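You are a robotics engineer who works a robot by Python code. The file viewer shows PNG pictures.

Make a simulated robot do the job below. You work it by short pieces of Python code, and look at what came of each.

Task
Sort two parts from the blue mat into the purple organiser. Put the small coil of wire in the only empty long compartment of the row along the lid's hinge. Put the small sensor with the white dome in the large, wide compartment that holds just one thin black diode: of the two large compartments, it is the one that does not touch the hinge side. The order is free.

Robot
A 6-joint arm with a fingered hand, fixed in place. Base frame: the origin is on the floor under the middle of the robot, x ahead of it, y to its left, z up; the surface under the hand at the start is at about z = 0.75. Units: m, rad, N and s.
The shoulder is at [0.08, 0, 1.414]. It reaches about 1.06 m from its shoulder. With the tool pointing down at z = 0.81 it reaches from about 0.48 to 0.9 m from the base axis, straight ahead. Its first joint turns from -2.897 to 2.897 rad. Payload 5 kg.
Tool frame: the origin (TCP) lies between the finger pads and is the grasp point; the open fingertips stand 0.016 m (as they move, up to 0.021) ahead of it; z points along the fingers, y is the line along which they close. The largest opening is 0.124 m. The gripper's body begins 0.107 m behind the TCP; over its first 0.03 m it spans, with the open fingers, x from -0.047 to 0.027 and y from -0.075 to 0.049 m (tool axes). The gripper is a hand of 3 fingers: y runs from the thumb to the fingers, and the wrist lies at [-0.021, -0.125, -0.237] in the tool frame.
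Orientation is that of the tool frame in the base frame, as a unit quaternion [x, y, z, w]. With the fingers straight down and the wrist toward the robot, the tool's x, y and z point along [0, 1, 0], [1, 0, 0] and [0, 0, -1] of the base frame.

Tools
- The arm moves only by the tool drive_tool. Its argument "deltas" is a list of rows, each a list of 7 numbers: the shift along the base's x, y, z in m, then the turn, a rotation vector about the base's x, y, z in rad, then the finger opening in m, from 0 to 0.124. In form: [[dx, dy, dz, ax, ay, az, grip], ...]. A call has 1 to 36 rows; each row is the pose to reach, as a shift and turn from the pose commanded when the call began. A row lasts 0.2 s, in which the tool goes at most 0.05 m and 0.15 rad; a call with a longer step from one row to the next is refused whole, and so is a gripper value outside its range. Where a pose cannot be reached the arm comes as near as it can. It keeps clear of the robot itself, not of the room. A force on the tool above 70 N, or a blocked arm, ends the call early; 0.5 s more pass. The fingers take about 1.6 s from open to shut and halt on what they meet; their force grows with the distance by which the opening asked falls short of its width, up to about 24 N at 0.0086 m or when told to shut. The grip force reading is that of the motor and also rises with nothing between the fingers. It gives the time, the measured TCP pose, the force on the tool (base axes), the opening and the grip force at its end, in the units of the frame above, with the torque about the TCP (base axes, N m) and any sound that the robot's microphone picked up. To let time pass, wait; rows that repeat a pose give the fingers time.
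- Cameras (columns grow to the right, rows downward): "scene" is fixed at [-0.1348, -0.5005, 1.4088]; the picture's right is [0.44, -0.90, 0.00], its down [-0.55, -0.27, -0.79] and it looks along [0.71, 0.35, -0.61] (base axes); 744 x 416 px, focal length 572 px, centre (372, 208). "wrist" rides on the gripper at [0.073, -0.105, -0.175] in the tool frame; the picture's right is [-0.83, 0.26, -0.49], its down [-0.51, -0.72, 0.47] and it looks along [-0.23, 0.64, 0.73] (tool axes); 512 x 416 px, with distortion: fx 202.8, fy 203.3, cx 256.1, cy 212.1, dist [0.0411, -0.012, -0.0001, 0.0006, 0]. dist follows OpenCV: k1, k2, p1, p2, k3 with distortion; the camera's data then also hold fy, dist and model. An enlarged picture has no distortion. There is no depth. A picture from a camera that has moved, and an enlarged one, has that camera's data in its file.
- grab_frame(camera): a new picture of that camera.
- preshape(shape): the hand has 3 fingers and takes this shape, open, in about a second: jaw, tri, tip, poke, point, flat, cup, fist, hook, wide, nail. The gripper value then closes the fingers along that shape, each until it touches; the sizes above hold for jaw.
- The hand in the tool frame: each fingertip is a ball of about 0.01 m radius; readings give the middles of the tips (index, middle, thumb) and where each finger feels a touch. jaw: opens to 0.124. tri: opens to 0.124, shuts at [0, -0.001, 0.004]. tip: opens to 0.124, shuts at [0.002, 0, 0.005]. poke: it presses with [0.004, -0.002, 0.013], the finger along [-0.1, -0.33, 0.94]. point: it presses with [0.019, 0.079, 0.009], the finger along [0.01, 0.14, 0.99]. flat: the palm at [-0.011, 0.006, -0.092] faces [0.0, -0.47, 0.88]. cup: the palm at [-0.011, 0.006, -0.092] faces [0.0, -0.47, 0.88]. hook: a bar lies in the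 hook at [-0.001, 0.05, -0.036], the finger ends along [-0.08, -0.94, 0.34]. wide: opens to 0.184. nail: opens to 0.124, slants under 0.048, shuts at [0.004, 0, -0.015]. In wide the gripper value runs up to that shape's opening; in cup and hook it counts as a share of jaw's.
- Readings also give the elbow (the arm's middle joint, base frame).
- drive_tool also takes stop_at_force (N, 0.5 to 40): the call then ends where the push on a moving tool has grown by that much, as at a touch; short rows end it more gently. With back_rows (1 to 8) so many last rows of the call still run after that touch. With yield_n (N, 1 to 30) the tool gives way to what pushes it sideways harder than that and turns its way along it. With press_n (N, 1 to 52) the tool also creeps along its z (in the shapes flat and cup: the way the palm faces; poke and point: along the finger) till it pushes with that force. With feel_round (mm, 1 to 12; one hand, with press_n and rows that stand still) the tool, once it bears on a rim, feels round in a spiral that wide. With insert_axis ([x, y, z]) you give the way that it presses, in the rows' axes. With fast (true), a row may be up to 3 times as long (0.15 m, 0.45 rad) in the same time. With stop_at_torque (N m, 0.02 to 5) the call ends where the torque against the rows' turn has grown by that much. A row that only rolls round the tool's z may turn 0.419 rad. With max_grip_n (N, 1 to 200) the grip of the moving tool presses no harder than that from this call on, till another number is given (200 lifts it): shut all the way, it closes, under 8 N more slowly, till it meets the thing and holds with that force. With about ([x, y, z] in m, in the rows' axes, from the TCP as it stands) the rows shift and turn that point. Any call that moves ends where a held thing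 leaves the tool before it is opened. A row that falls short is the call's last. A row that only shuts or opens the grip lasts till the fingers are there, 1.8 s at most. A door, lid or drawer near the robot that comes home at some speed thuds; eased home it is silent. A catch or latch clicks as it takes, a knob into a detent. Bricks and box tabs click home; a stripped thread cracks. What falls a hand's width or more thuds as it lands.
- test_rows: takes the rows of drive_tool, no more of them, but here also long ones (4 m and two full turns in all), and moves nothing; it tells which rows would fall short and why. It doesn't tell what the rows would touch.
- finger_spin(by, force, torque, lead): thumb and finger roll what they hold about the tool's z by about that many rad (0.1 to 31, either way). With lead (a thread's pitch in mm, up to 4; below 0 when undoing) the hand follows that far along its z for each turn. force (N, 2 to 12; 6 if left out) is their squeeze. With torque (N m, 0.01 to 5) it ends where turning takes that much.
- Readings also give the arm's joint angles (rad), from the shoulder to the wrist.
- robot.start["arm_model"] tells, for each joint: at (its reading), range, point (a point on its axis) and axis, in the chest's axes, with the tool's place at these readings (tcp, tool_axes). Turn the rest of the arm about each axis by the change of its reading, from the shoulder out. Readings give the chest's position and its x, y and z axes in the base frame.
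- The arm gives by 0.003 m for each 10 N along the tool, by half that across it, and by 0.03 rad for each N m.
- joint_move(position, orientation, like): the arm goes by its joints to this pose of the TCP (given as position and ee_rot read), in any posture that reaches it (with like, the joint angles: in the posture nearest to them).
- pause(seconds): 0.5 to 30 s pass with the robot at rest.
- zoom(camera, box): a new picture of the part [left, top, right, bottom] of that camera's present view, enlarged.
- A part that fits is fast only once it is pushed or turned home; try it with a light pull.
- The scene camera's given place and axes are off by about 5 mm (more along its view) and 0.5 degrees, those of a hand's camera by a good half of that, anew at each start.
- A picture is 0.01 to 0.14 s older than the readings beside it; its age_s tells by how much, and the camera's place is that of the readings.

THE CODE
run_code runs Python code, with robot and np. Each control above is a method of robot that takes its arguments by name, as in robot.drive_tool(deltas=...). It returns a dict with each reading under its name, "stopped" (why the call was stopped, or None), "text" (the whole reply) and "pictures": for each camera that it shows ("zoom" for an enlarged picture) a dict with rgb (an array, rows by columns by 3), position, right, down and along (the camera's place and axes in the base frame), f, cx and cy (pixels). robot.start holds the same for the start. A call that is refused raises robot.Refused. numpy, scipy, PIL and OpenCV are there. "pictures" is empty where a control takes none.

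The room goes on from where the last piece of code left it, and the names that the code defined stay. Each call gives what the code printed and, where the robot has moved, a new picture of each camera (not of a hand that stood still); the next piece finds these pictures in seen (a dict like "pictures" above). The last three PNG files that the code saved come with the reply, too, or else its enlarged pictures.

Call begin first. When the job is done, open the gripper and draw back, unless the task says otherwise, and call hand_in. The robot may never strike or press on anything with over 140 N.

Request:
begin()

```text
The code runs in /workdir/runs/start0.
time_s: 0.0
position: [0.5234, -0.3333, 0.9889]
ee_rot: [0.707, 0.707, 0.0, 0.001]
ft_force: [-0.4, -0.6, 0.4]
torque: [0.0, 0.01, 0.01]
grip_width: 0.1236
gripper_force: 0.1
shape: jaw
fingertips: [[0.0083, 0.0706, 0.0042], [-0.0163, 0.0714, 0.0054], [0.0002, -0.0722, 0.0026]]
joint angles: [0.84, 0.307, 0.0, 1.932, 0.473, -1.752, -0.635]
elbow: [0.1841, -0.1208, 1.0326]
chest position: [-0.0001, 0.0013, 1.4137]
chest axes: [[1.0, 0.0, 0.0], [0.0, 1.0, 0.0], [0.0, 0.0, 1.0]]
at 0 s; pictures: scene, wrist
```

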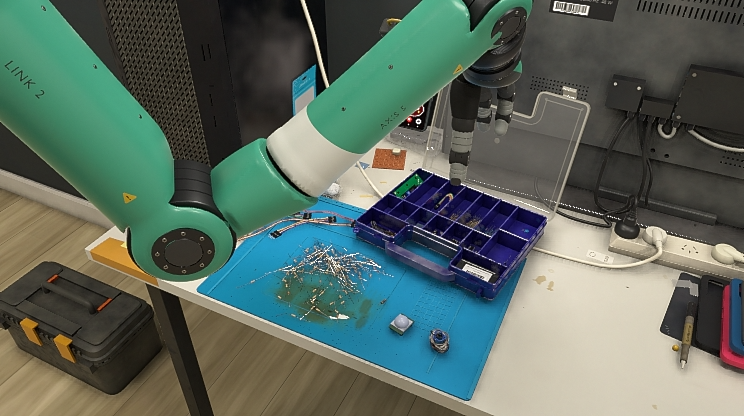

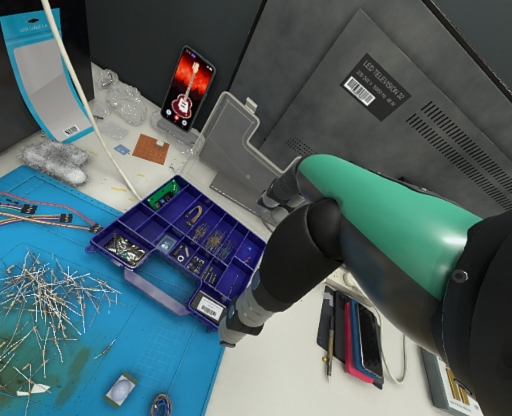

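```python
print(robot.start.keys())
print(robot.start['arm_model'])
for k,v in robot.start['pictures'].items():
    print(k,{a:b for a,b in v.items() if a!='rgb'})
z=robot.zoom(camera='scene',box=[340,155,560,305])
z=robot.zoom(camera='scene',box=[370,295,470,365])
z=robot.zoom(camera='wrist',box=[80,160,280,340])
print(z['pictures']['zoom']['rgb'].shape)
```

```text
dict_keys(['stopped', 'text', 'time_s', 'position', 'ee_rot', 'ft_force', 'torque', 'grip_width', 'gripper_force', 'shape', 'fingertips', 'joint angles', 'elbow', 'chest position', 'chest axes', 'pictures', 'arm_model'])
{'at': [0.83933, 0.30753, 0.0, 1.93243, 0.47246, -1.75179, -0.63547], 'range': [[-2.86234, 2.86234], [-1.15192, 2.16421], [0.0, 0.0], [0.03491, 2.56563], [-2.86234, 2.86234], [-2.00713, 0.95993], [-3.00197, 3.00197]], 'point': [[0.08, 0.0001, 0.1069], [0.08, 0.0001, 0.0002], [0.1052, -0.028, -0.1185], [0.1891, -0.1215, -0.3833], [0.2672, -0.2085, -0.3414], [0.3984, -0.3546, -0.1862], [0.4405, -0.3546, -0.2421]], 'axis': [[0.0, 0.0, -1.0], [-0.7442, -0.668, 0.0], [0.0, 0.0, 0.0], [-0.7442, -0.668, 0.0], [0.524, -0.5837, 0.6203], [-0.474, -0.8049, -0.357], [0.6018, -0.0002, -0.7987]], 'slides': [False, False, False, False, False, False, False], 'tcp': [0.5232, -0.3333, -0.4236], 'tool_axes': [[0.0, 1.0, -0.0002], [1.0, 0.0, -0.0001], [-0.0001, -0.0002, -1.0]]}
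scene {'position': array([-0.1348, -0.5005,  1.4088]), 'right': array([ 0.4432, -0.8964,  0.    ]), 'down': array([-0.5458, -0.2699, -0.7932]), 'along': array([ 0.7111,  0.3516, -0.6089]), 'f': 571.5, 'cx': 372.0, 'cy': 208.0, 'age_s': 0.098}
wrist {'position': array([ 0.4189, -0.2602,  1.1649]), 'right': array([ 0.2608, -0.8296,  0.4938]), 'down': array([-0.7217, -0.5073, -0.4711]), 'along': array([ 0.6412, -0.2335, -0.7309]), 'f': 202.8, 'cx': 256.1, 'cy': 212.1, 'fy': 203.3, 'dist': array([ 0.0411, -0.012 , -0.0001,  0.0006,  0.    ]), 'model': 'radial', 'age_s': 0.033}
(416, 512, 3)
at 0 s; pictures: 002_zoom.png, 003_zoom.png, 004_zoom.png
```

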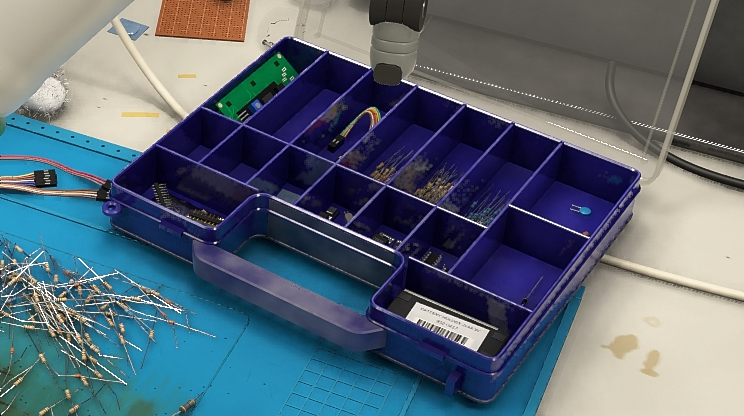

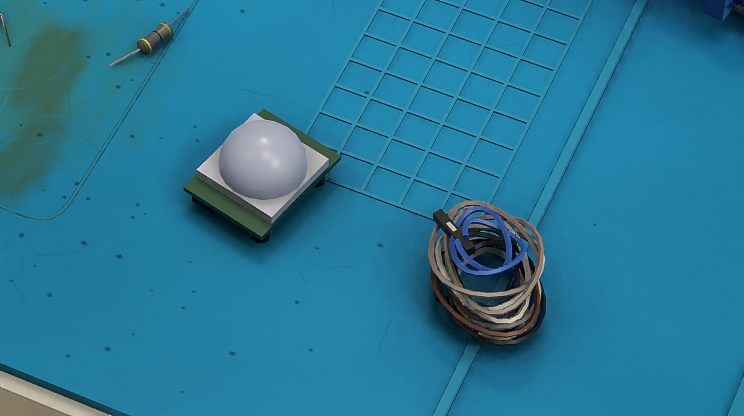

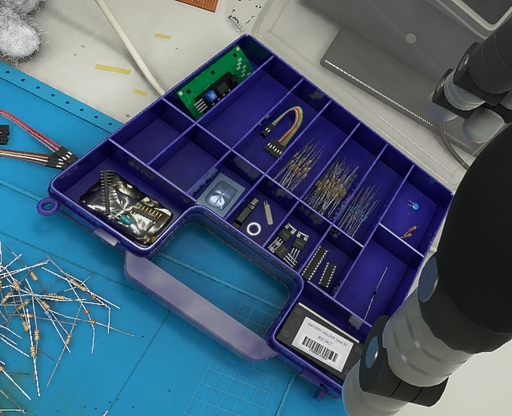

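```python
import cv2
from PIL import Image
from scipy.spatial.transform import Rotation as R
np.set_printoptions(precision=4,suppress=True)
def ray(p,u,v):
    if 'dist' in p and p.get('dist') is not None:
        K=np.array([[p['f'],0,p['cx']],[0,p.get('fy',p['f']),p['cy']],[0,0,1]])
        x,y=cv2.undistortPoints(np.array([[[u,v]]],float),K,np.array(p['dist']))[0,0]
    else:
        x=(u-p['cx'])/p['f']; y=(v-p['cy'])/p.get('fy',p['f'])
    d=np.array(p['along'])+x*np.array(p['right'])+y*np.array(p['down'])
    return np.array(p['position']),d/np.linalg.norm(d)
def atz(p,u,v,z):
    o,d=ray(p,u,v); return o+d*(z-o[2])/d[2]
def tri(*obs):
    A=np.zeros((3,3));b=np.zeros(3);rs=[]
    for p,u,v in obs:
        o,d=ray(p,u,v);M=np.eye(3)-np.outer(d,d);A+=M;b+=M@o;rs.append((o,M))
    X=np.linalg.solve(A,b)
    return X,np.array([np.linalg.norm(M@(X-o)) for o,M in rs])
def proj(p,X):
    d=np.array(X)-p['position']
    c=np.array([d@p['right'],d@p['down'],d@p['along']])
    if 'dist' in p and p.get('dist') is not None:
        K=np.array([[p['f'],0,p['cx']],[0,p.get('fy',p['f']),p['cy']],[0,0,1]])
        return cv2.projectPoints(c.reshape(1,3),np.zeros(3),np.zeros(3),K,np.array(p['dist']))[0].ravel()
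    return np.array([p['cx']+p['f']*c[0]/c[2],p['cy']+p.get('fy',p['f'])*c[1]/c[2]])
def zoom(cam,box):
    return robot.zoom(camera=cam,box=box)['pictures']['zoom']
S1=zoom('scene',[340,155,560,305])
W1=zoom('wrist',[80,160,280,340])
W2=zoom('wrist',[90,336,190,416])
S2=zoom('scene',[370,295,470,365])
for p in (S1,W1,W2,S2): print({a:b for a,b in p.items() if a!='rgb'})
print(tri((S1,288,38),(W1,245,35)))
print(tri((S1,328,51),(W1,274,55)))
print(tri((S1,242,124),(W1,196,123)))
print(tri((S1,200,109),(W1,163,97)))
print(tri((S1,509,205),(W1,379,223)))
print(tri((S1,448,273),(W1,333,299)))
print(tri((S1,562,143),(W1,415,163)))
print(tri((S1,585,211),(W1,415,206)))
print(tri((S1,112,209),(W1,47,207)))
```

```text
{'position': array([-0.1348, -0.5005,  1.4088]), 'right': array([ 0.4432, -0.8964,  0.    ]), 'down': array([-0.5458, -0.2699, -0.7932]), 'along': array([ 0.7111,  0.3516, -0.6089]), 'f': 1584.9, 'cx': 155.7, 'cy': 147.0, 'age_s': 0.098}
{'position': array([ 0.4189, -0.2602,  1.1649]), 'right': array([ 0.2608, -0.8296,  0.4938]), 'down': array([-0.7217, -0.5073, -0.4711]), 'along': array([ 0.6412, -0.2335, -0.7309]), 'f': 475.2, 'cx': 429.6, 'cy': 121.3, 'age_s': 0.033}
{'position': array([ 0.4189, -0.2602,  1.1649]), 'right': array([ 0.2608, -0.8296,  0.4938]), 'down': array([-0.7217, -0.5073, -0.4711]), 'along': array([ 0.6412, -0.2335, -0.7309]), 'f': 1066.7, 'cx': 850.3, 'cy': -628.1, 'age_s': 0.033}
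{'position': array([-0.1348, -0.5005,  1.4088]), 'right': array([ 0.4432, -0.8964,  0.    ]), 'down': array([-0.5458, -0.2699, -0.7932]), 'along': array([ 0.7111,  0.3516, -0.6089]), 'f': 3396.2, 'cx': 86.7, 'cy': -517.0, 'age_s': 0.098}
(array([ 0.693 , -0.1878,  0.824 ]), array([0.0015, 0.0015]))
(array([ 0.6919, -0.2165,  0.8226]), array([0.0018, 0.0018]))
(array([ 0.5997, -0.1982,  0.8187]), array([0.0008, 0.0008]))
(array([ 0.6074, -0.1668,  0.8149]), array([0.0017, 0.0017]))
(array([ 0.6064, -0.3651,  0.8078]), array([0.0028, 0.0028]))
(array([ 0.5326, -0.3519,  0.8088]), array([0.002, 0.002]))
(array([ 0.6809, -0.3775,  0.8067]), array([0.003, 0.003]))
(array([ 0.6569, -0.4022,  0.7783]), array([0.0035, 0.0035]))
(array([ 0.5085, -0.1555,  0.8015]), array([0.002, 0.002]))
at 0 s; pictures: 006_zoom.png, 007_zoom.png, 008_zoom.png
```

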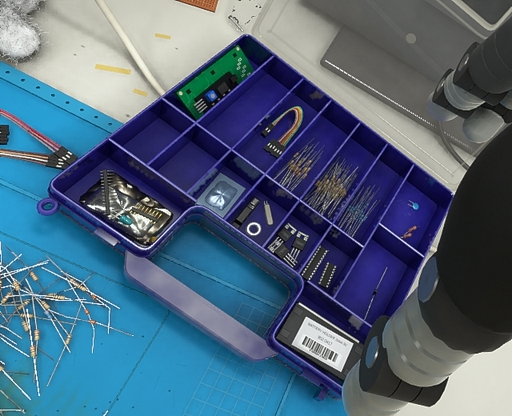

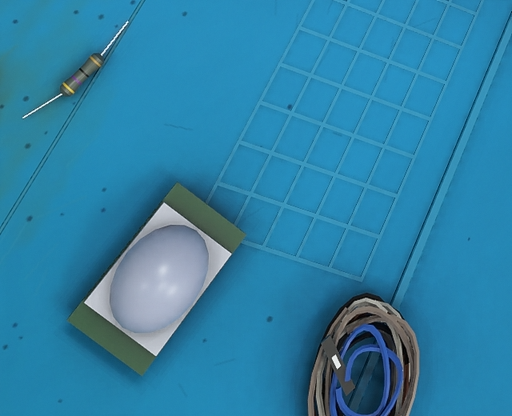

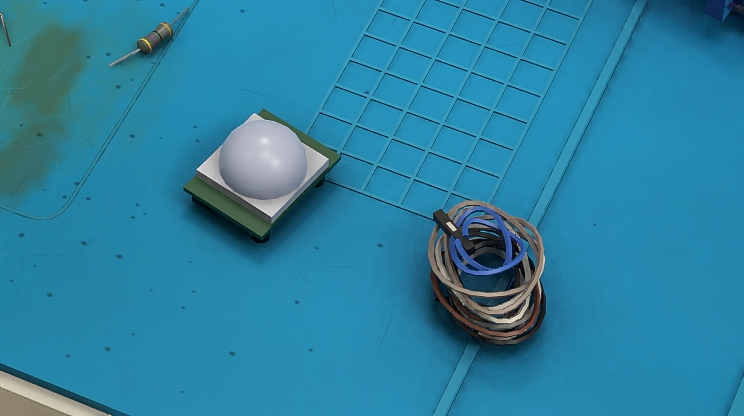

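```python
for a,b in [((263,109),(178,183)),((341,155),(245,235)),((262,237),(142,375)),((183,188),(68,321)),((253,114),(165,203)),((329,158),(231,253)),((272,216),(156,356)),((197,169),(84,303)),((109,67),(23,118)),((155,38),(82,74)),((448,226),(336,361)),((370,93),(290,107))]:
    print(tri((S2,*a),(W2,*b)))
for z in (0.755,0.765,0.775):
    print(z,atz(S2,487,275,z),atz(S2,263,175,z))
print(robot.start['text'])
```

```text
(array([ 0.3985, -0.2864,  0.7736]), array([0.0008, 0.0008]))
(array([ 0.3933, -0.3088,  0.7732]), array([0.0001, 0.0001]))
(array([ 0.3634, -0.3016,  0.7709]), array([0.0006, 0.0006]))
(array([ 0.3684, -0.279 ,  0.7716]), array([0.0012, 0.0012]))
(array([ 0.3941, -0.2857,  0.7757]), array([0.0009, 0.0009]))
(array([ 0.3894, -0.3073,  0.7754]), array([0.0002, 0.0002]))
(array([ 0.3676, -0.3022,  0.7743]), array([0.0005, 0.0005]))
(array([ 0.3727, -0.2804,  0.7748]), array([0.0008, 0.0008]))
(array([ 0.4002, -0.2438,  0.7664]), array([0.0013, 0.0013]))
(array([ 0.4123, -0.2506,  0.7687]), array([0.0011, 0.0011]))
(array([ 0.377 , -0.3428,  0.7822]), array([0.0002, 0.0002]))
(array([ 0.4211, -0.305 ,  0.7662]), array([0.0002, 0.0002]))
0.755 [ 0.389  -0.3498  0.755 ] [ 0.3937 -0.2883  0.755 ]
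0.765 [ 0.381  -0.3521  0.765 ] [ 0.3857 -0.2916  0.765 ]
0.775 [ 0.373  -0.3544  0.775 ] [ 0.3776 -0.2948  0.775 ]
time_s: 0.0
position: [0.5234, -0.3333, 0.9889]
ee_rot: [0.707, 0.707, 0.0, 0.001]
ft_force: [-0.4, -0.6, 0.4]
torque: [0.0, 0.01, 0.01]
grip_width: 0.1236
gripper_force: 0.1
shape: jaw
fingertips: [[0.0083, 0.0706, 0.0042], [-0.0163, 0.0714, 0.0054], [0.0002, -0.0722, 0.0026]]
joint angles: [0.84, 0.307, 0.0, 1.932, 0.473, -1.752, -0.635]
elbow: [0.1841, -0.1208, 1.0326]
chest position: [-0.0001, 0.0013, 1.4137]
chest axes: [[1.0, 0.0, 0.0], [0.0, 1.0, 0.0], [0.0, 0.0, 1.0]]
at 0 s; pictures: none, as the robot has not moved
```

```python
R0=R.from_matrix(np.array([[0,1,0],[1,0,0],[0,0,-1]],float).T)
last=robot.start
def show(r):
    print('t',r['time_s'],'pos',r['position'],'rot',np.round((R.from_quat(r['ee_rot'])*R0.inv()).as_rotvec(),3),'F',r['ft_force'],'T',r['torque'],'w',r['grip_width'],'gf',r['gripper_force'],'stop',r['stopped'])
r=robot.preshape(shape='tip'); print(r['text']); last=r
def tr(pos,rot,grip=0.05):
    d=np.array(pos)-np.array(last['position']); rv=(rot*R.from_quat(last['ee_rot']).inv()).as_rotvec()
    return robot.test_rows(deltas=[[*d,*rv,grip]])['text']
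def yaw(a): return R.from_rotvec([0,0,np.radians(a)])*R0
for a in (-90,-76,-45,0,14,45,90,104):
    print(a,'sensor',tr([0.381,-0.294,0.77],yaw(a)))
    print(a,'coil',tr([0.377,-0.352,0.77],yaw(a)))
```

```text
time_s: 0.9
position: [0.5234, -0.3333, 0.989]
ee_rot: [0.707, 0.707, 0.0, 0.001]
ft_force: [-0.3, 1.0, -0.2]
torque: [0.01, 0.0, -0.03]
grip_width: 0.1188
gripper_force: 0.1
shape: tip
fingertips: [[0.0007, 0.067, 0.0041], [-0.0129, -0.0038, -0.0513], [0.0002, -0.0722, 0.0026]]
joint angles: [0.84, 0.307, 0.0, 1.932, 0.473, -1.752, -0.635]
elbow: [0.1841, -0.1208, 1.0326]
chest position: [-0.0001, 0.0013, 1.4137]
chest axes: [[1.0, 0.0, 0.0], [0.0, 1.0, 0.0], [0.0, 0.0, 1.0]]
-90 sensor every row is in reach
fingertips at the last pose, as now bent (base frame): [[0.382, -0.361, 0.767], [0.368, -0.29, 0.822], [0.381, -0.222, 0.769]]
-90 coil every row is in reach
fingertips at the last pose, as now bent (base frame): [[0.378, -0.419, 0.767], [0.364, -0.348, 0.822], [0.377, -0.28, 0.769]]
-76 sensor every row is in reach
fingertips at the last pose, as now bent (base frame): [[0.398, -0.359, 0.767], [0.367, -0.293, 0.822], [0.363, -0.224, 0.769]]
-76 coil every row is in reach
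fingertips at the last pose, as now bent (base frame): [[0.394, -0.417, 0.767], [0.363, -0.351, 0.822], [0.359, -0.282, 0.769]]
-45 sensor every row is in reach
fingertips at the last pose, as now bent (base frame): [[0.429, -0.341, 0.767], [0.369, -0.301, 0.822], [0.33, -0.243, 0.769]]
-45 coil every row is in reach
fingertips at the last pose, as now bent (base frame): [[0.425, -0.399, 0.767], [0.365, -0.359, 0.822], [0.326, -0.301, 0.769]]
0 sensor every row is in reach
fingertips at the last pose, as now bent (base frame): [[0.448, -0.293, 0.767], [0.377, -0.307, 0.822], [0.309, -0.294, 0.769]]
0 coil every row is in reach
fingertips at the last pose, as now bent (base frame): [[0.444, -0.351, 0.767], [0.373, -0.365, 0.822], [0.305, -0.352, 0.769]]
14 sensor every row is in reach
fingertips at the last pose, as now bent (base frame): [[0.446, -0.277, 0.767], [0.38, -0.308, 0.822], [0.311, -0.311, 0.769]]
14 coil every row is in reach
fingertips at the last pose, as now bent (base frame): [[0.442, -0.335, 0.767], [0.376, -0.366, 0.822], [0.307, -0.369, 0.769]]
45 sensor every row is in reach
fingertips at the last pose, as now bent (base frame): [[0.427, -0.246, 0.767], [0.387, -0.306, 0.822], [0.33, -0.345, 0.769]]
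45 coil every row is in reach
fingertips at the last pose, as now bent (base frame): [[0.423, -0.304, 0.767], [0.383, -0.364, 0.822], [0.326, -0.403, 0.769]]
90 sensor would fall short: row 1 (row 1: joint 5 at its end (1 is at the shoulder); short by 0.095 m and 0.576 rad; no clear posture reaches the last pose from here; it does with the tool turned by [-0.262, 0.0, 0.0] rad about the base axes)
fingertips at the last pose, as now bent (base frame): [[0.38, -0.227, 0.767], [0.394, -0.298, 0.822], [0.381, -0.366, 0.769]]
90 coil would fall short: row 1 (row 1: joint 5 at its end (1 is at the shoulder); short by 0.094 m and 0.576 rad; no clear posture reaches the last pose from here; it does with the tool turned by [-0.262, 0.0, 0.0] rad about the base axes)
fingertips at the last pose, as now bent (base frame): [[0.376, -0.285, 0.767], [0.39, -0.356, 0.822], [0.377, -0.424, 0.769]]
104 sensor would fall short: row 1 (row 1: joint 5 at its end (1 is at the shoulder); short by 0.126 m and 0.873 rad; no clear posture reaches the last pose from here; it does with the tool turned by [-0.506, -0.122, 0.0] rad about the base axes)
fingertips at the last pose, as now bent (base frame): [[0.364, -0.229, 0.767], [0.394, -0.295, 0.822], [0.398, -0.364, 0.769]]
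104 coil would fall short: row 1 (row 1: joint 5 at its end (1 is at the shoulder); short by 0.126 m and 0.873 rad; no clear posture reaches the last pose from here; it does with the tool turned by [-0.506, -0.122, 0.0] rad about the base axes)
fingertips at the last pose, as now bent (base frame): [[0.36, -0.287, 0.767], [0.39, -0.353, 0.822], [0.394, -0.422, 0.769]]
at 1 s; pictures: scene, wrist
```

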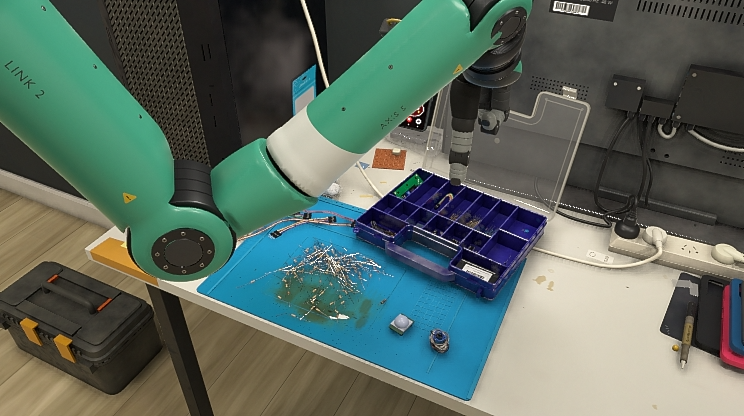

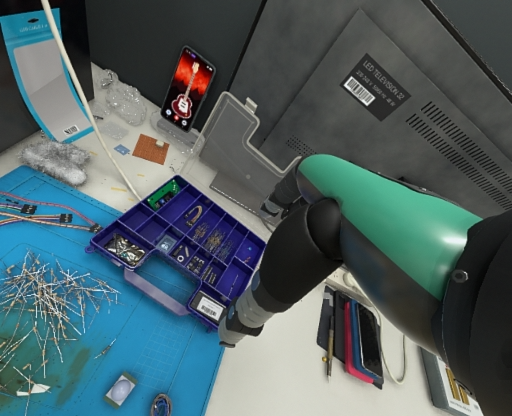

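```python
cmd={'p':np.array(last['position']),'R':R.from_quat(last['ee_rot']),'g':0.118}
def move(pos=None,rot=None,grip=None,step=0.03,astep=0.1,hold=0,quiet=False,**kw):
    global last
    p0=cmd['p'];Rc=cmd['R']
    pos=p0.copy() if pos is None else np.array(pos,float)
    rot=Rc if rot is None else rot
    g=cmd['g'] if grip is None else grip
    d=pos-p0; rv=(rot*Rc.inv()).as_rotvec()
    n=int(max(1,np.ceil(np.linalg.norm(d)/step),np.ceil(np.linalg.norm(rv)/astep)))
    rows=[[*(d*i/n),*(rv*i/n),g] for i in range(1,n+1)]
    rows+= [rows[-1]]*hold
    assert len(rows)<=36,len(rows)
    r=robot.drive_tool(deltas=[[float(x) for x in row] for row in rows],**kw)
    last=r; cmd['g']=g
    if r['stopped'] or 'press_n' in kw:
        cmd['p']=np.array(r['position']); cmd['R']=R.from_quat(r['ee_rot'])
    else:
        cmd['p']=pos; cmd['R']=rot
    if not quiet: show(r)
    return r
def frame(cam='wrist'):
    return robot.grab_frame(camera=cam)['pictures'][cam]
def zoomat(cam,X,half,ref=None):
    p=ref or frame(cam); u,v=proj(p,X); H,W=p['rgb'].shape[:2]
    hw=half*W/H
    l=int(np.clip(u-hw,0,W-2*hw)); t=int(np.clip(v-half,0,H-2*half))
    return zoom(cam,[l,t,int(l+2*hw),int(t+2*half)])
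r=move([0.58,-0.27,0.93],R0,0.04,hold=2)
print(r['text'])
A0=frame()
A1=zoomat('wrist',[0.645,-0.205,0.80],45,A0)
A2=zoomat('wrist',[0.6,-0.28,0.80],110,A0)
```

```text
t 2.6 pos [0.5794, -0.2711, 0.9318] rot [-0.001 -0.001  0.   ] F [0.0, -0.7, 0.1] T [0.04, -0.04, -0.03] w 0.0417 gf 0.1 stop None
time_s: 2.6
position: [0.5794, -0.2711, 0.9318]
ee_rot: [0.707, 0.707, 0.0, 0.001]
ft_force: [0.0, -0.7, 0.1]
mean force: [0.29, -0.15, -0.22]
torque: [0.04, -0.04, -0.03]
grip_width: 0.0417
gripper_force: 0.1
shape: tip
fingertips: [[0.0007, 0.027, 0.0049], [-0.0131, -0.0043, -0.0578], [-0.0002, -0.031, 0.0028]]
joint angles: [0.66, 0.236, 0.0, 1.855, 0.377, -1.555, -0.56]
elbow: [0.1868, -0.0822, 1.0203]
joints allow a turn about the tool's z of: [1.92, -1.047]
chest position: [-0.0001, 0.0013, 1.4137]
chest axes: [[1.0, 0.0, 0.0], [0.0, 1.0, 0.0], [0.0, 0.0, 1.0]]
at 3 s; pictures: scene, wrist, 029_zoom.png, 030_zoom.png
```

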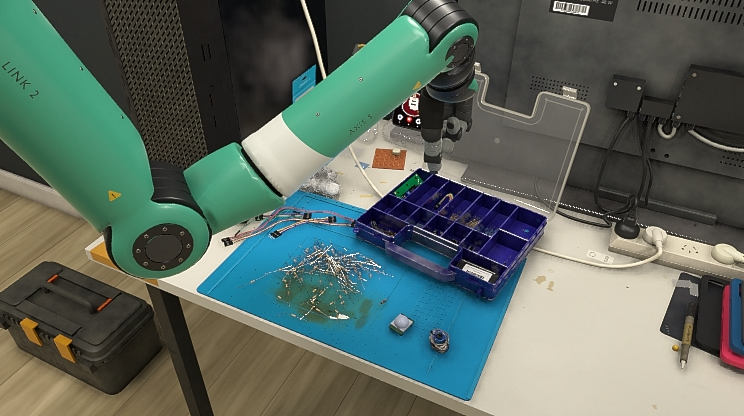

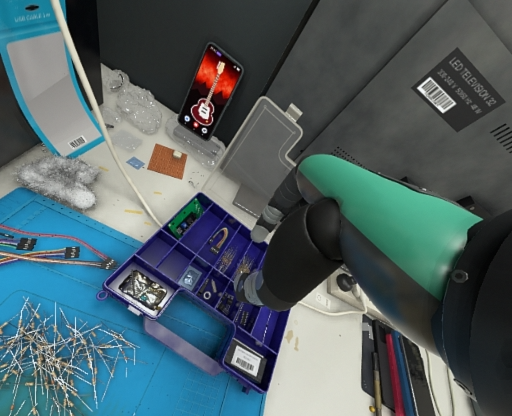

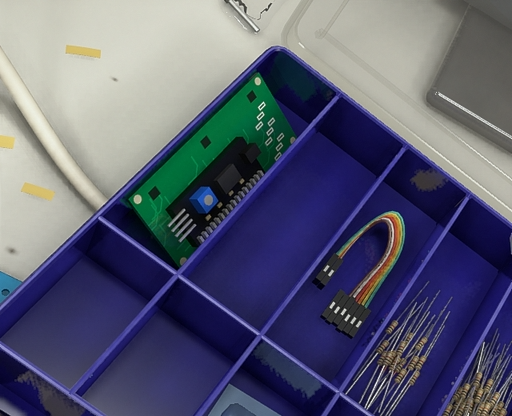

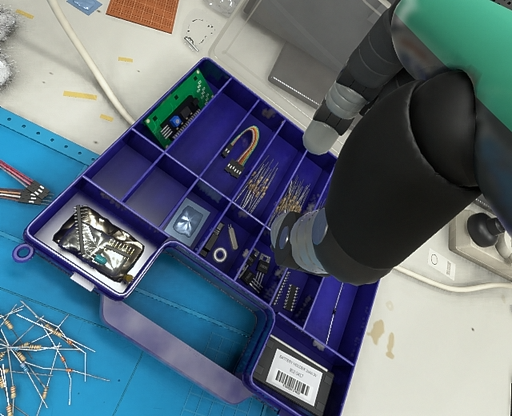

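```python
r=move([0.56,-0.43,0.92],hold=3)
B0=frame()
B1=zoomat('wrist',[0.645,-0.205,0.80],45,B0)
B2=zoomat('wrist',[0.59,-0.385,0.80],50,B0)
B3=zoomat('wrist',[0.6,-0.28,0.80],110,B0)
```

```text
t 4.5 pos [0.5598, -0.4305, 0.922] rot [-0.001 -0.001  0.   ] F [-0.4, 0.4, -0.1] T [-0.02, 0.06, -0.02] w 0.0401 gf 0.0 stop None
at 5 s; pictures: scene, wrist, 034_zoom.png, 035_zoom.png, 036_zoom.png
```

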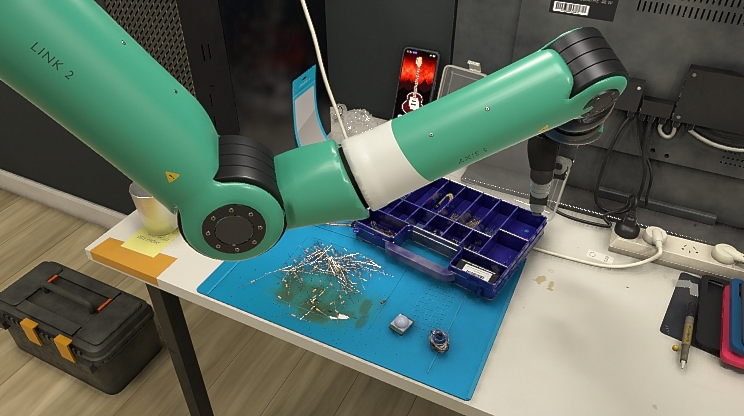

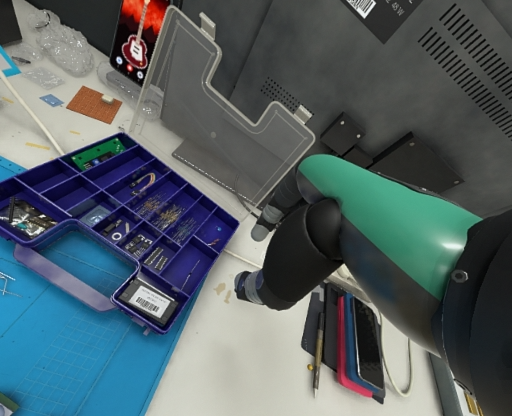

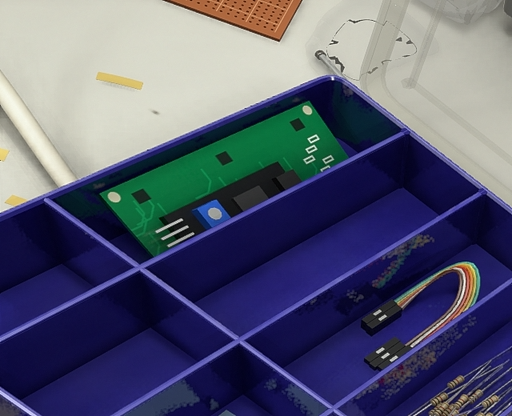

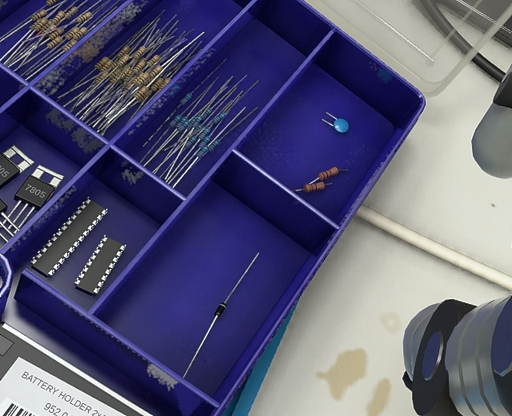

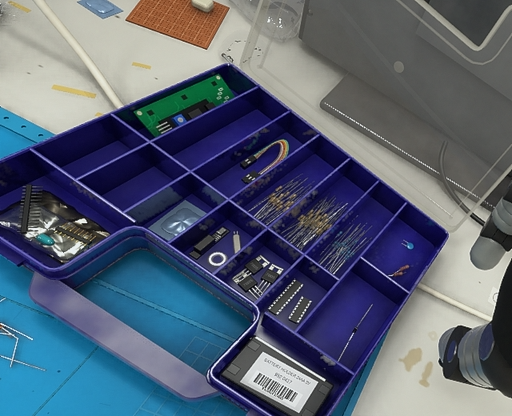

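```python
print('long')
for a,b,w,s in [((339,94),(408,131),(274,55),(328,51)),((405,147),(481,193),(303,80),(371,68)),((177,274),(140,266),(196,123),(242,124)),((261,334),(240,341),(229,152),(288,143)),((101,216),(47,200),(163,97),(200,109))]:
    print(tri((A1,*a),(B1,*b)),tri((A1,*a),(B1,*b),(W1,*w)))
print('pcb',tri((A1,257,82),(B1,307,110)),tri((A1,137,199),(B1,114,197)))
print('floor',tri((A1,326,272),(B1,381,316)))
print('large')
for b,w,s in [((232,150),(379,223),(509,205)),((338,227),(418,253),(588,238)),((90,313),(333,299),(448,273)),((333,32),(415,163),(562,143)),((341,126),(415,206),(585,211)),((219,311),(373,293),(526,301))]:
    print(tri((B2,*b),(W1,*w)),tri((B2,*b),(S1,*s)))
print('lid',tri((B0,171,7),(A0,264,97),(robot.start['pictures']['wrist'],226,92)))
print('lid',tri((B0,313,137),(robot.start['pictures']['scene'],589,107)))
```

```text
long
(array([ 0.7179, -0.2094,  0.7866]), array([0., 0.])) (array([ 0.7179, -0.2098,  0.7872]), array([0.0006, 0.0005, 0.001 ]))
(array([ 0.71  , -0.2437,  0.7877]), array([0.0005, 0.0005])) (array([ 0.7096, -0.2444,  0.7883]), array([0.0009, 0.0008, 0.0013]))
(array([ 0.6142, -0.1922,  0.7896]), array([0.0001, 0.0001])) (array([ 0.6141, -0.193 ,  0.7905]), array([0.0008, 0.0004, 0.0012]))
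(array([ 0.6087, -0.2268,  0.7888]), array([0.0004, 0.0004])) (array([ 0.6082, -0.227 ,  0.7885]), array([0.001 , 0.0004, 0.0013]))
(array([ 0.6199, -0.161 ,  0.7888]), array([0.0005, 0.0005])) (array([ 0.6201, -0.1616,  0.7899]), array([0.0004, 0.0011, 0.0014]))
pcb (array([ 0.7061, -0.1789,  0.781 ]), array([0., 0.])) (array([ 0.6354, -0.1668,  0.7818]), array([0.0002, 0.0002]))
floor (array([ 0.6564, -0.2409,  0.7617]), array([0.0003, 0.0003]))
large
(array([ 0.6101, -0.3664,  0.7945]), array([0.001, 0.001])) (array([ 0.5988, -0.3672,  0.8156]), array([0.0016, 0.0016]))
(array([ 0.6153, -0.4208,  0.7681]), array([0.001, 0.001])) (array([ 0.5949, -0.4147,  0.8106]), array([0.0025, 0.0025]))
(array([ 0.5354, -0.3535,  0.7958]), array([0.0001, 0.0001])) (array([ 0.531 , -0.3539,  0.8118]), array([0.0002, 0.0002]))
(array([ 0.6854, -0.3789,  0.7926]), array([0.0023, 0.0023])) (array([ 0.6638, -0.3793,  0.8201]), array([0.0031, 0.0031]))
(array([ 0.6613, -0.404 ,  0.7643]), array([0.0009, 0.0009])) (array([ 0.6481, -0.4032,  0.7867]), array([0.0029, 0.0029]))
(array([ 0.5641, -0.3929,  0.7643]), array([0.0006, 0.0006])) (array([ 0.558 , -0.3929,  0.7837]), array([0.0022, 0.0022]))
lid (array([ 0.7982, -0.1906,  0.9674]), array([0.002 , 0.0006, 0.0019]))
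lid (array([ 0.7775, -0.4461,  0.9634]), array([0.0066, 0.0066]))
at 5 s; pictures: none, as the robot has not moved
```

```python
Lg=[atz(B2,u,v,0.789) for u,v in [(232,150),(338,227),(218,407),(90,313)]]
print(np.array(Lg),np.mean(Lg,0))
r=move([0.46,-0.41,0.90])
r=move([0.45,-0.40,0.84],hold=3)
C0=frame()
C1=zoomat('wrist',[0.39,-0.35,0.76],35,C0)
C2=zoomat('wrist',[0.39,-0.29,0.76],35,C0)
```

```text
[[ 0.6118 -0.3666  0.789 ]
 [ 0.604  -0.4167  0.789 ]
 [ 0.5273 -0.4044  0.789 ]
 [ 0.5371 -0.3534  0.789 ]] [ 0.5701 -0.3853  0.789 ]
t 5.8 pos [0.4603, -0.41, 0.9009] rot [-0.003 -0.006  0.   ] F [0.4, -0.6, 0.4] T [0.0, 0.0, 0.01] w 0.0402 gf 0.1 stop None
t 7.1 pos [0.4495, -0.3982, 0.8422] rot [ 0.001  0.001 -0.001] F [0.1, -0.7, -0.4] T [0.02, 0.0, 0.04] w 0.0402 gf 0.1 stop None
at 7 s; pictures: scene, wrist, 041_zoom.png, 042_zoom.png
```

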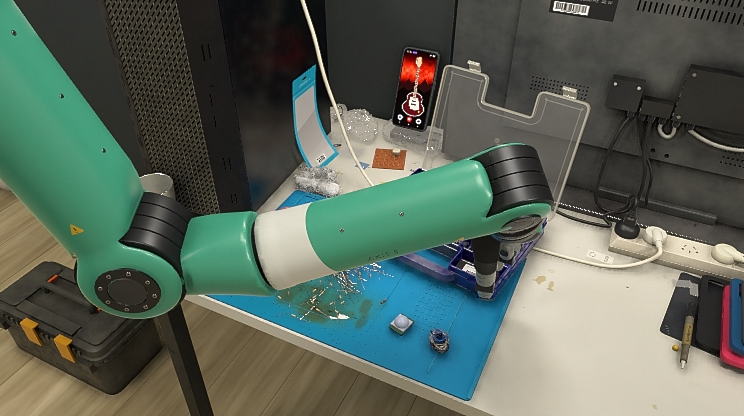

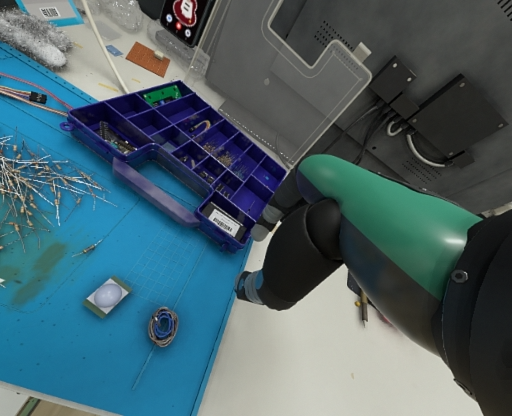

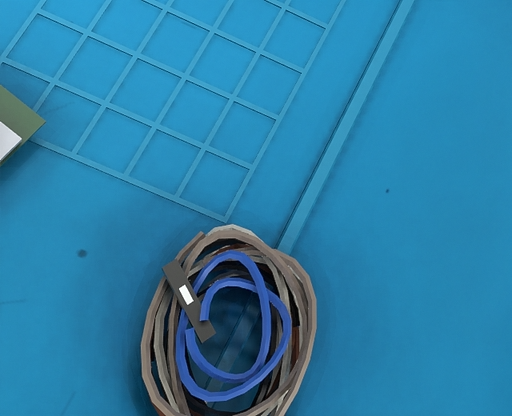

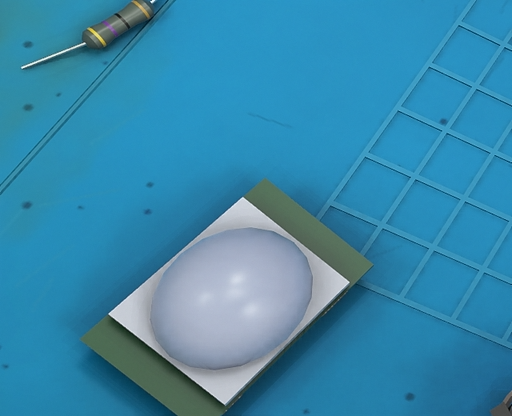

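```python
def ortho(p,c,z,half=0.04,n=600,grid=0.01):
    # image up = +x, image right = -y
    s=np.linspace(half,-half,n)
    X,Y=np.meshgrid(c[0]+s,c[1]+s,indexing='ij')
    d=np.stack([X,Y,np.full_like(X,z)],-1)-p['position']
    a=d@p['along']; x=d@p['right']/a; y=d@p['down']/a
    if p.get('dist') is not None:
        k1,k2,p1,p2,k3=p['dist']; r2=x*x+y*y; f=1+k1*r2+k2*r2*r2
        x,y=x*f+2*p1*x*y+p2*(r2+2*x*x),y*f+p1*(r2+2*y*y)+2*p2*x*y
    u=(p['cx']+p['f']*x).astype(np.float32); v=(p['cy']+p.get('fy',p['f'])*y).astype(np.float32)
    im=cv2.remap(np.ascontiguousarray(p['rgb']),u,v,cv2.INTER_CUBIC)
    ov=im.copy()
    for g in np.arange(np.ceil((c[0]-half)/grid),(c[0]+half)/grid)*grid:
        i=int(round((c[0]+half-g)/(2*half)*(n-1))); cv2.line(ov,(0,i),(n,i),(255,255,0),1); cv2.putText(im,'%.3f'%g,(2,i-2),0,0.4,(255,255,255),1);cv2.putText(ov,'%.3f'%g,(2,i-2),0,0.4,(255,255,255),1)
    for g in np.arange(np.ceil((c[1]-half)/grid),(c[1]+half)/grid)*grid:
        j=int(round((c[1]+half-g)/(2*half)*(n-1))); cv2.line(ov,(j,0),(j,n),(255,255,0),1); cv2.putText(im,'%.3f'%g,(j+2,12),0,0.4,(255,255,255),1);cv2.putText(ov,'%.3f'%g,(j+2,12),0,0.4,(255,255,255),1)
    return cv2.addWeighted(im,0.65,ov,0.35,0)
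def save(name,*ims):
    h=max(i.shape[0] for i in ims)
    Image.fromarray(np.hstack([np.pad(i,((0,h-i.shape[0]),(0,0),(0,0))) for i in ims])).save(name)
C1=zoomat('wrist',[0.378,-0.353,0.765],35,C0)
C2=zoomat('wrist',[0.383,-0.293,0.765],35,C0)
r=move([0.36,-0.46,0.84],hold=3)
D0=frame()
D1=zoomat('wrist',[0.378,-0.353,0.765],35,D0)
D2=zoomat('wrist',[0.383,-0.293,0.765],35,D0)
save('coil.png',C1['rgb'],D1['rgb'])
save('sens.png',C2['rgb'],D2['rgb'])
save('o.png',ortho(C1,[0.378,-0.353],0.765,0.03),ortho(D1,[0.378,-0.353],0.765,0.03))
```

```text
t 8.6 pos [0.3583, -0.4599, 0.8398] rot [ 0.001  0.001 -0.001] F [-0.2, 0.1, -0.5] T [-0.02, 0.0, 0.0] w 0.0402 gf 0.0 stop None
at 9 s; pictures: scene, wrist, coil.png, sens.png, o.png
```

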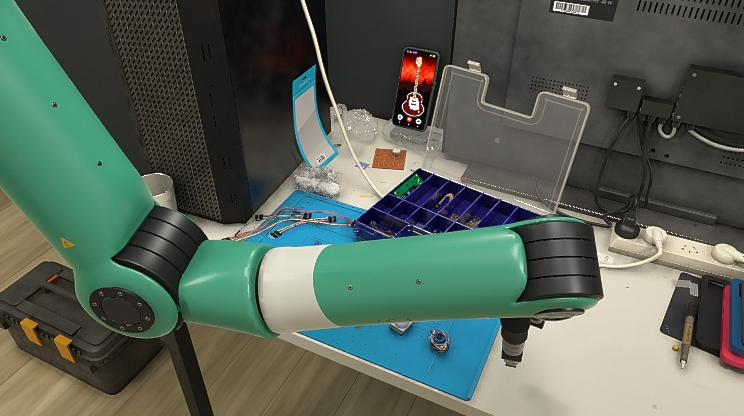

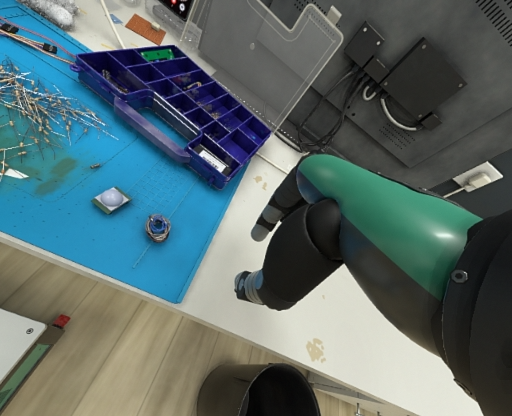

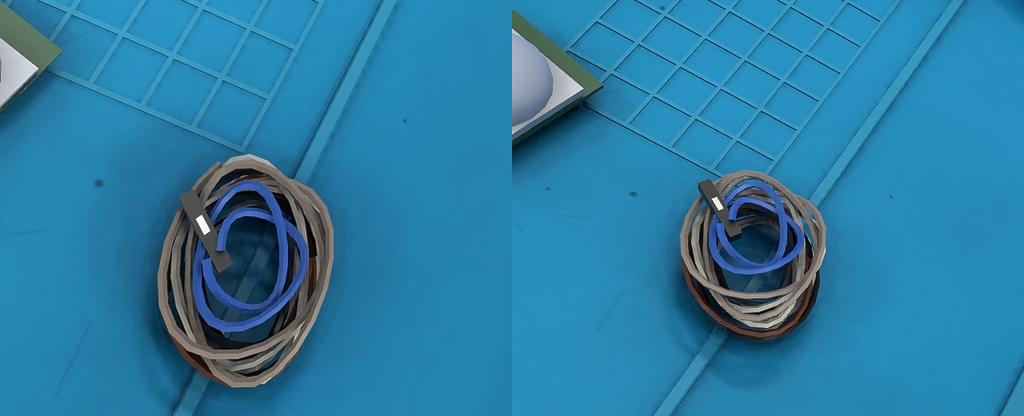

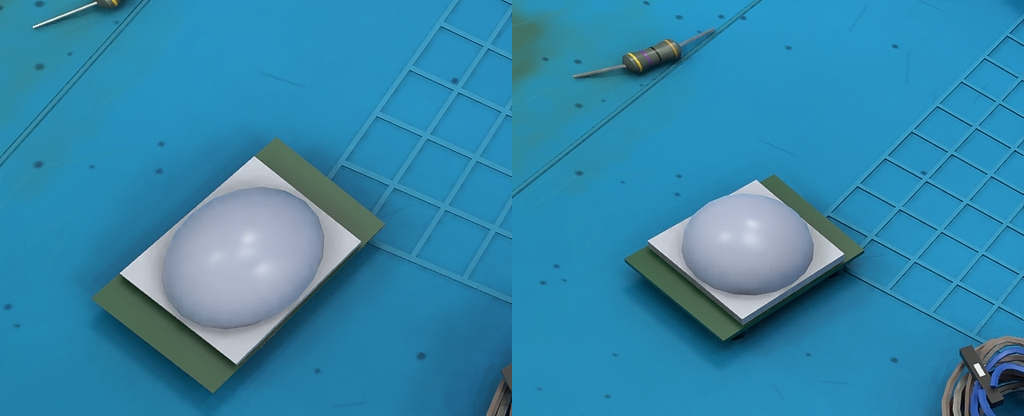

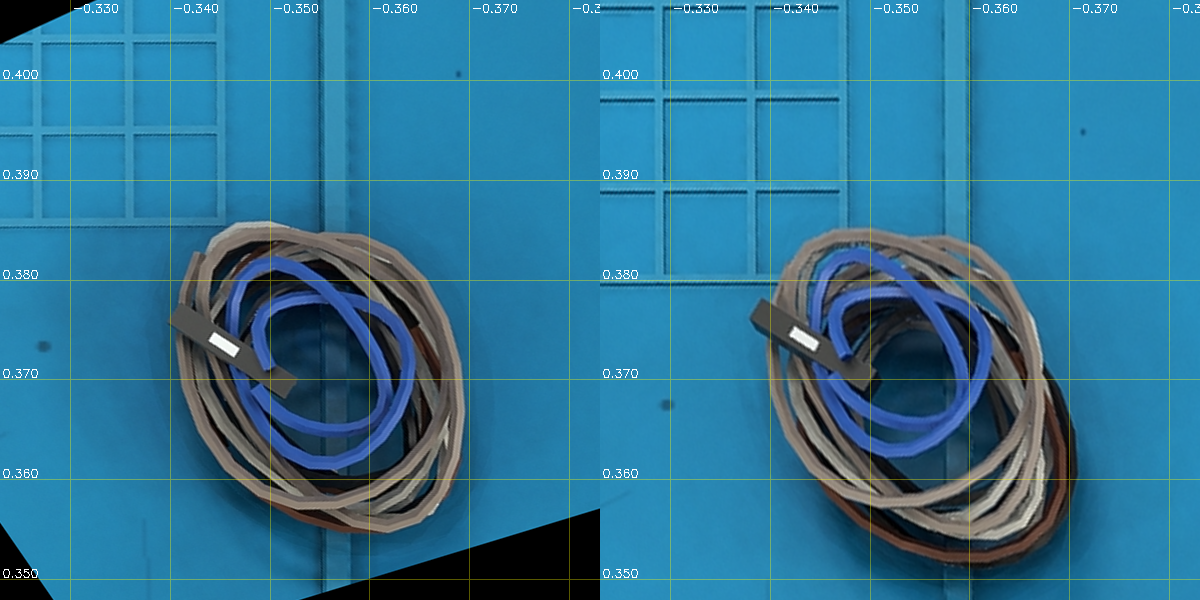

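```python
print('mat',tri((C1,98,183),(D1,633-512,194)),tri((C1,404,121),(D1,879-512,120)),tri((C2,454,81),(D2,924-512,174)),tri((C2,37,164),(D2,579-512,191)))
print('conn',tri((C1,203,225),(D1,717-512,203)))
P=[]
for a,b in [((276,138),(774,174)),((384,225),(864,249)),((213,393),(724,340)),((93,298),(625,258)),((254,156),(756,180)),((361,242),(844,253)),((237,365),(742,319)),((120,273),(648,241))]:
    X,e=tri((C2,*a),(D2,b[0]-512,b[1])); print(X,e);P.append(X)
P=np.array(P); print(P[:4].mean(0),P[4:].mean(0),P[0]-P[3],P[1]-P[2],P[0]-P[1])
save('o.png',ortho(C1,[0.372,-0.355],0.760,0.03),ortho(D1,[0.372,-0.355],0.760,0.03))
```

```text
mat (array([ 0.3747, -0.3268,  0.7498]), array([0.0006, 0.0006])) (array([ 0.3937, -0.3635,  0.793 ]), array([0.0008, 0.0008])) (array([ 0.4181, -0.3054,  0.7499]), array([0.0005, 0.0005])) (array([ 0.3807, -0.2558,  0.7391]), array([0.0005, 0.0005]))
conn (array([ 0.3726, -0.3446,  0.7691]), array([0.0007, 0.0007]))
[ 0.3949 -0.287   0.7588] [0.0007 0.0007]
[ 0.3893 -0.31    0.7592] [0.0006 0.0006]
[ 0.3588 -0.3025  0.7575] [0.0007 0.0007]
[ 0.3644 -0.2796  0.7577] [0.0008 0.0008]
[ 0.3907 -0.2862  0.7606] [0.0007 0.0007]
[ 0.3851 -0.3085  0.7615] [0.0007 0.0007]
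[ 0.363  -0.3033  0.7606] [0.0008 0.0008]
[ 0.3686 -0.2809  0.76  ] [0.0007 0.0007]
[ 0.3769 -0.2948  0.7583] [ 0.3769 -0.2947  0.7607] [ 0.0305 -0.0074  0.0011] [ 0.0304 -0.0075  0.0016] [ 0.0056  0.0231 -0.0004]
at 9 s; pictures: o.png
```

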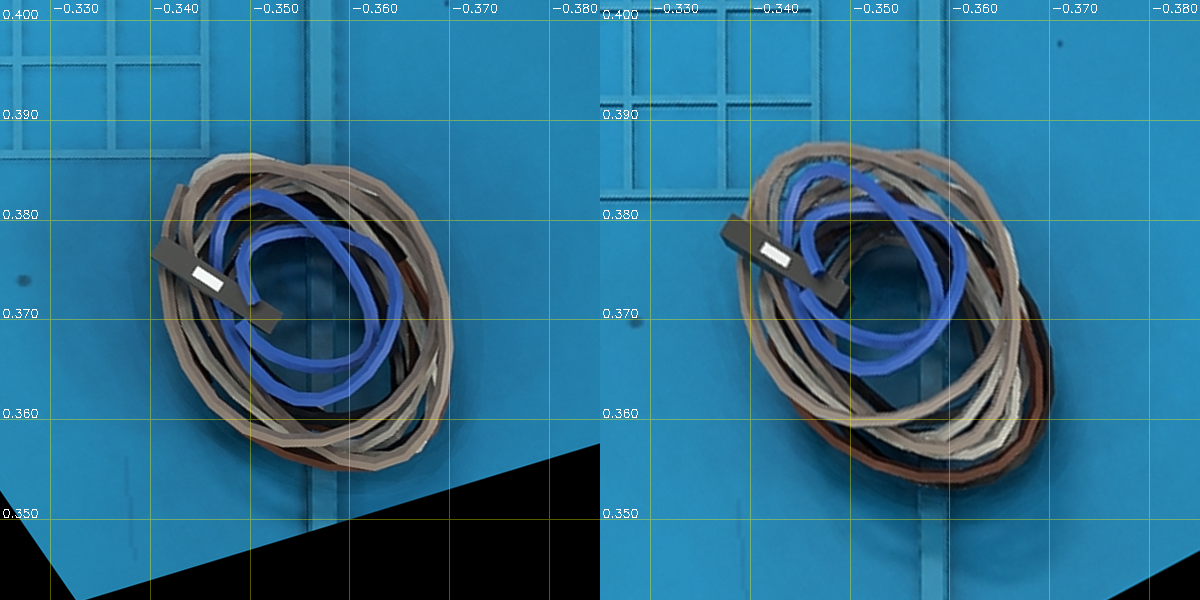

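```python
save('o1.png',ortho(B2,[0.57,-0.385],0.753,0.05),ortho(B2,[0.57,-0.385],0.789,0.05))
print(tr([0.38,-0.30,0.85],yaw(-100)))
print(tr([0.377,-0.295,0.765],yaw(-104)))
r=move([0.38,-0.36,0.86],yaw(-45),astep=0.12)
r=move([0.36,-0.31,0.84],yaw(-95),astep=0.12,hold=3)
print(r['text'])
E0=frame()
E1=zoomat('wrist',[0.371,-0.355,0.765],35,E0)
E2=zoomat('wrist',[0.377,-0.295,0.76],35,E0)
save('e.png',E1['rgb'],E2['rgb'])
```

```text
every row is in reach
fingertips at the last pose, as now bent (base frame): [[0.377, -0.329, 0.846], [0.369, -0.294, 0.908], [0.387, -0.27, 0.848]]
every row is in reach
fingertips at the last pose, as now bent (base frame): [[0.372, -0.324, 0.761], [0.367, -0.288, 0.823], [0.386, -0.265, 0.763]]
t 10.6 pos [0.3802, -0.3602, 0.8603] rot [ 0.001 -0.001 -0.787] F [-0.2, 0.1, -0.4] T [-0.02, -0.03, 0.01] w 0.0402 gf 0.0 stop None
t 12.9 pos [0.3601, -0.3101, 0.8412] rot [ 0.    -0.006 -1.659] F [-0.2, 0.9, -0.2] T [-0.04, -0.02, 0.0] w 0.0402 gf 0.0 stop None
time_s: 12.9
position: [0.3601, -0.3101, 0.8412]
ee_rot: [0.999, -0.044, 0.002, 0.002]
ft_force: [-0.2, 0.9, -0.2]
mean force: [-0.17, 0.14, 0.13]
torque: [-0.04, -0.02, 0.0]
grip_width: 0.0402
gripper_force: 0.0
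shape: tip
fingertips: [[0.0007, 0.0282, 0.0053], [-0.0131, -0.0043, -0.0578], [0.0004, -0.0305, 0.0036]]
joint angles: [0.599, -0.183, 0.0, 2.077, -0.552, -1.543, 0.976]
elbow: [0.0491, 0.0181, 1.0001]
joints allow a turn about the tool's z of: [0.698, -2.443]
chest position: [-0.0001, 0.0014, 1.4137]
chest axes: [[1.0, 0.0, 0.0], [0.0, 1.0, 0.0], [0.0, 0.0, 1.0]]
at 13 s; pictures: scene, wrist, o1.png, e.png
```

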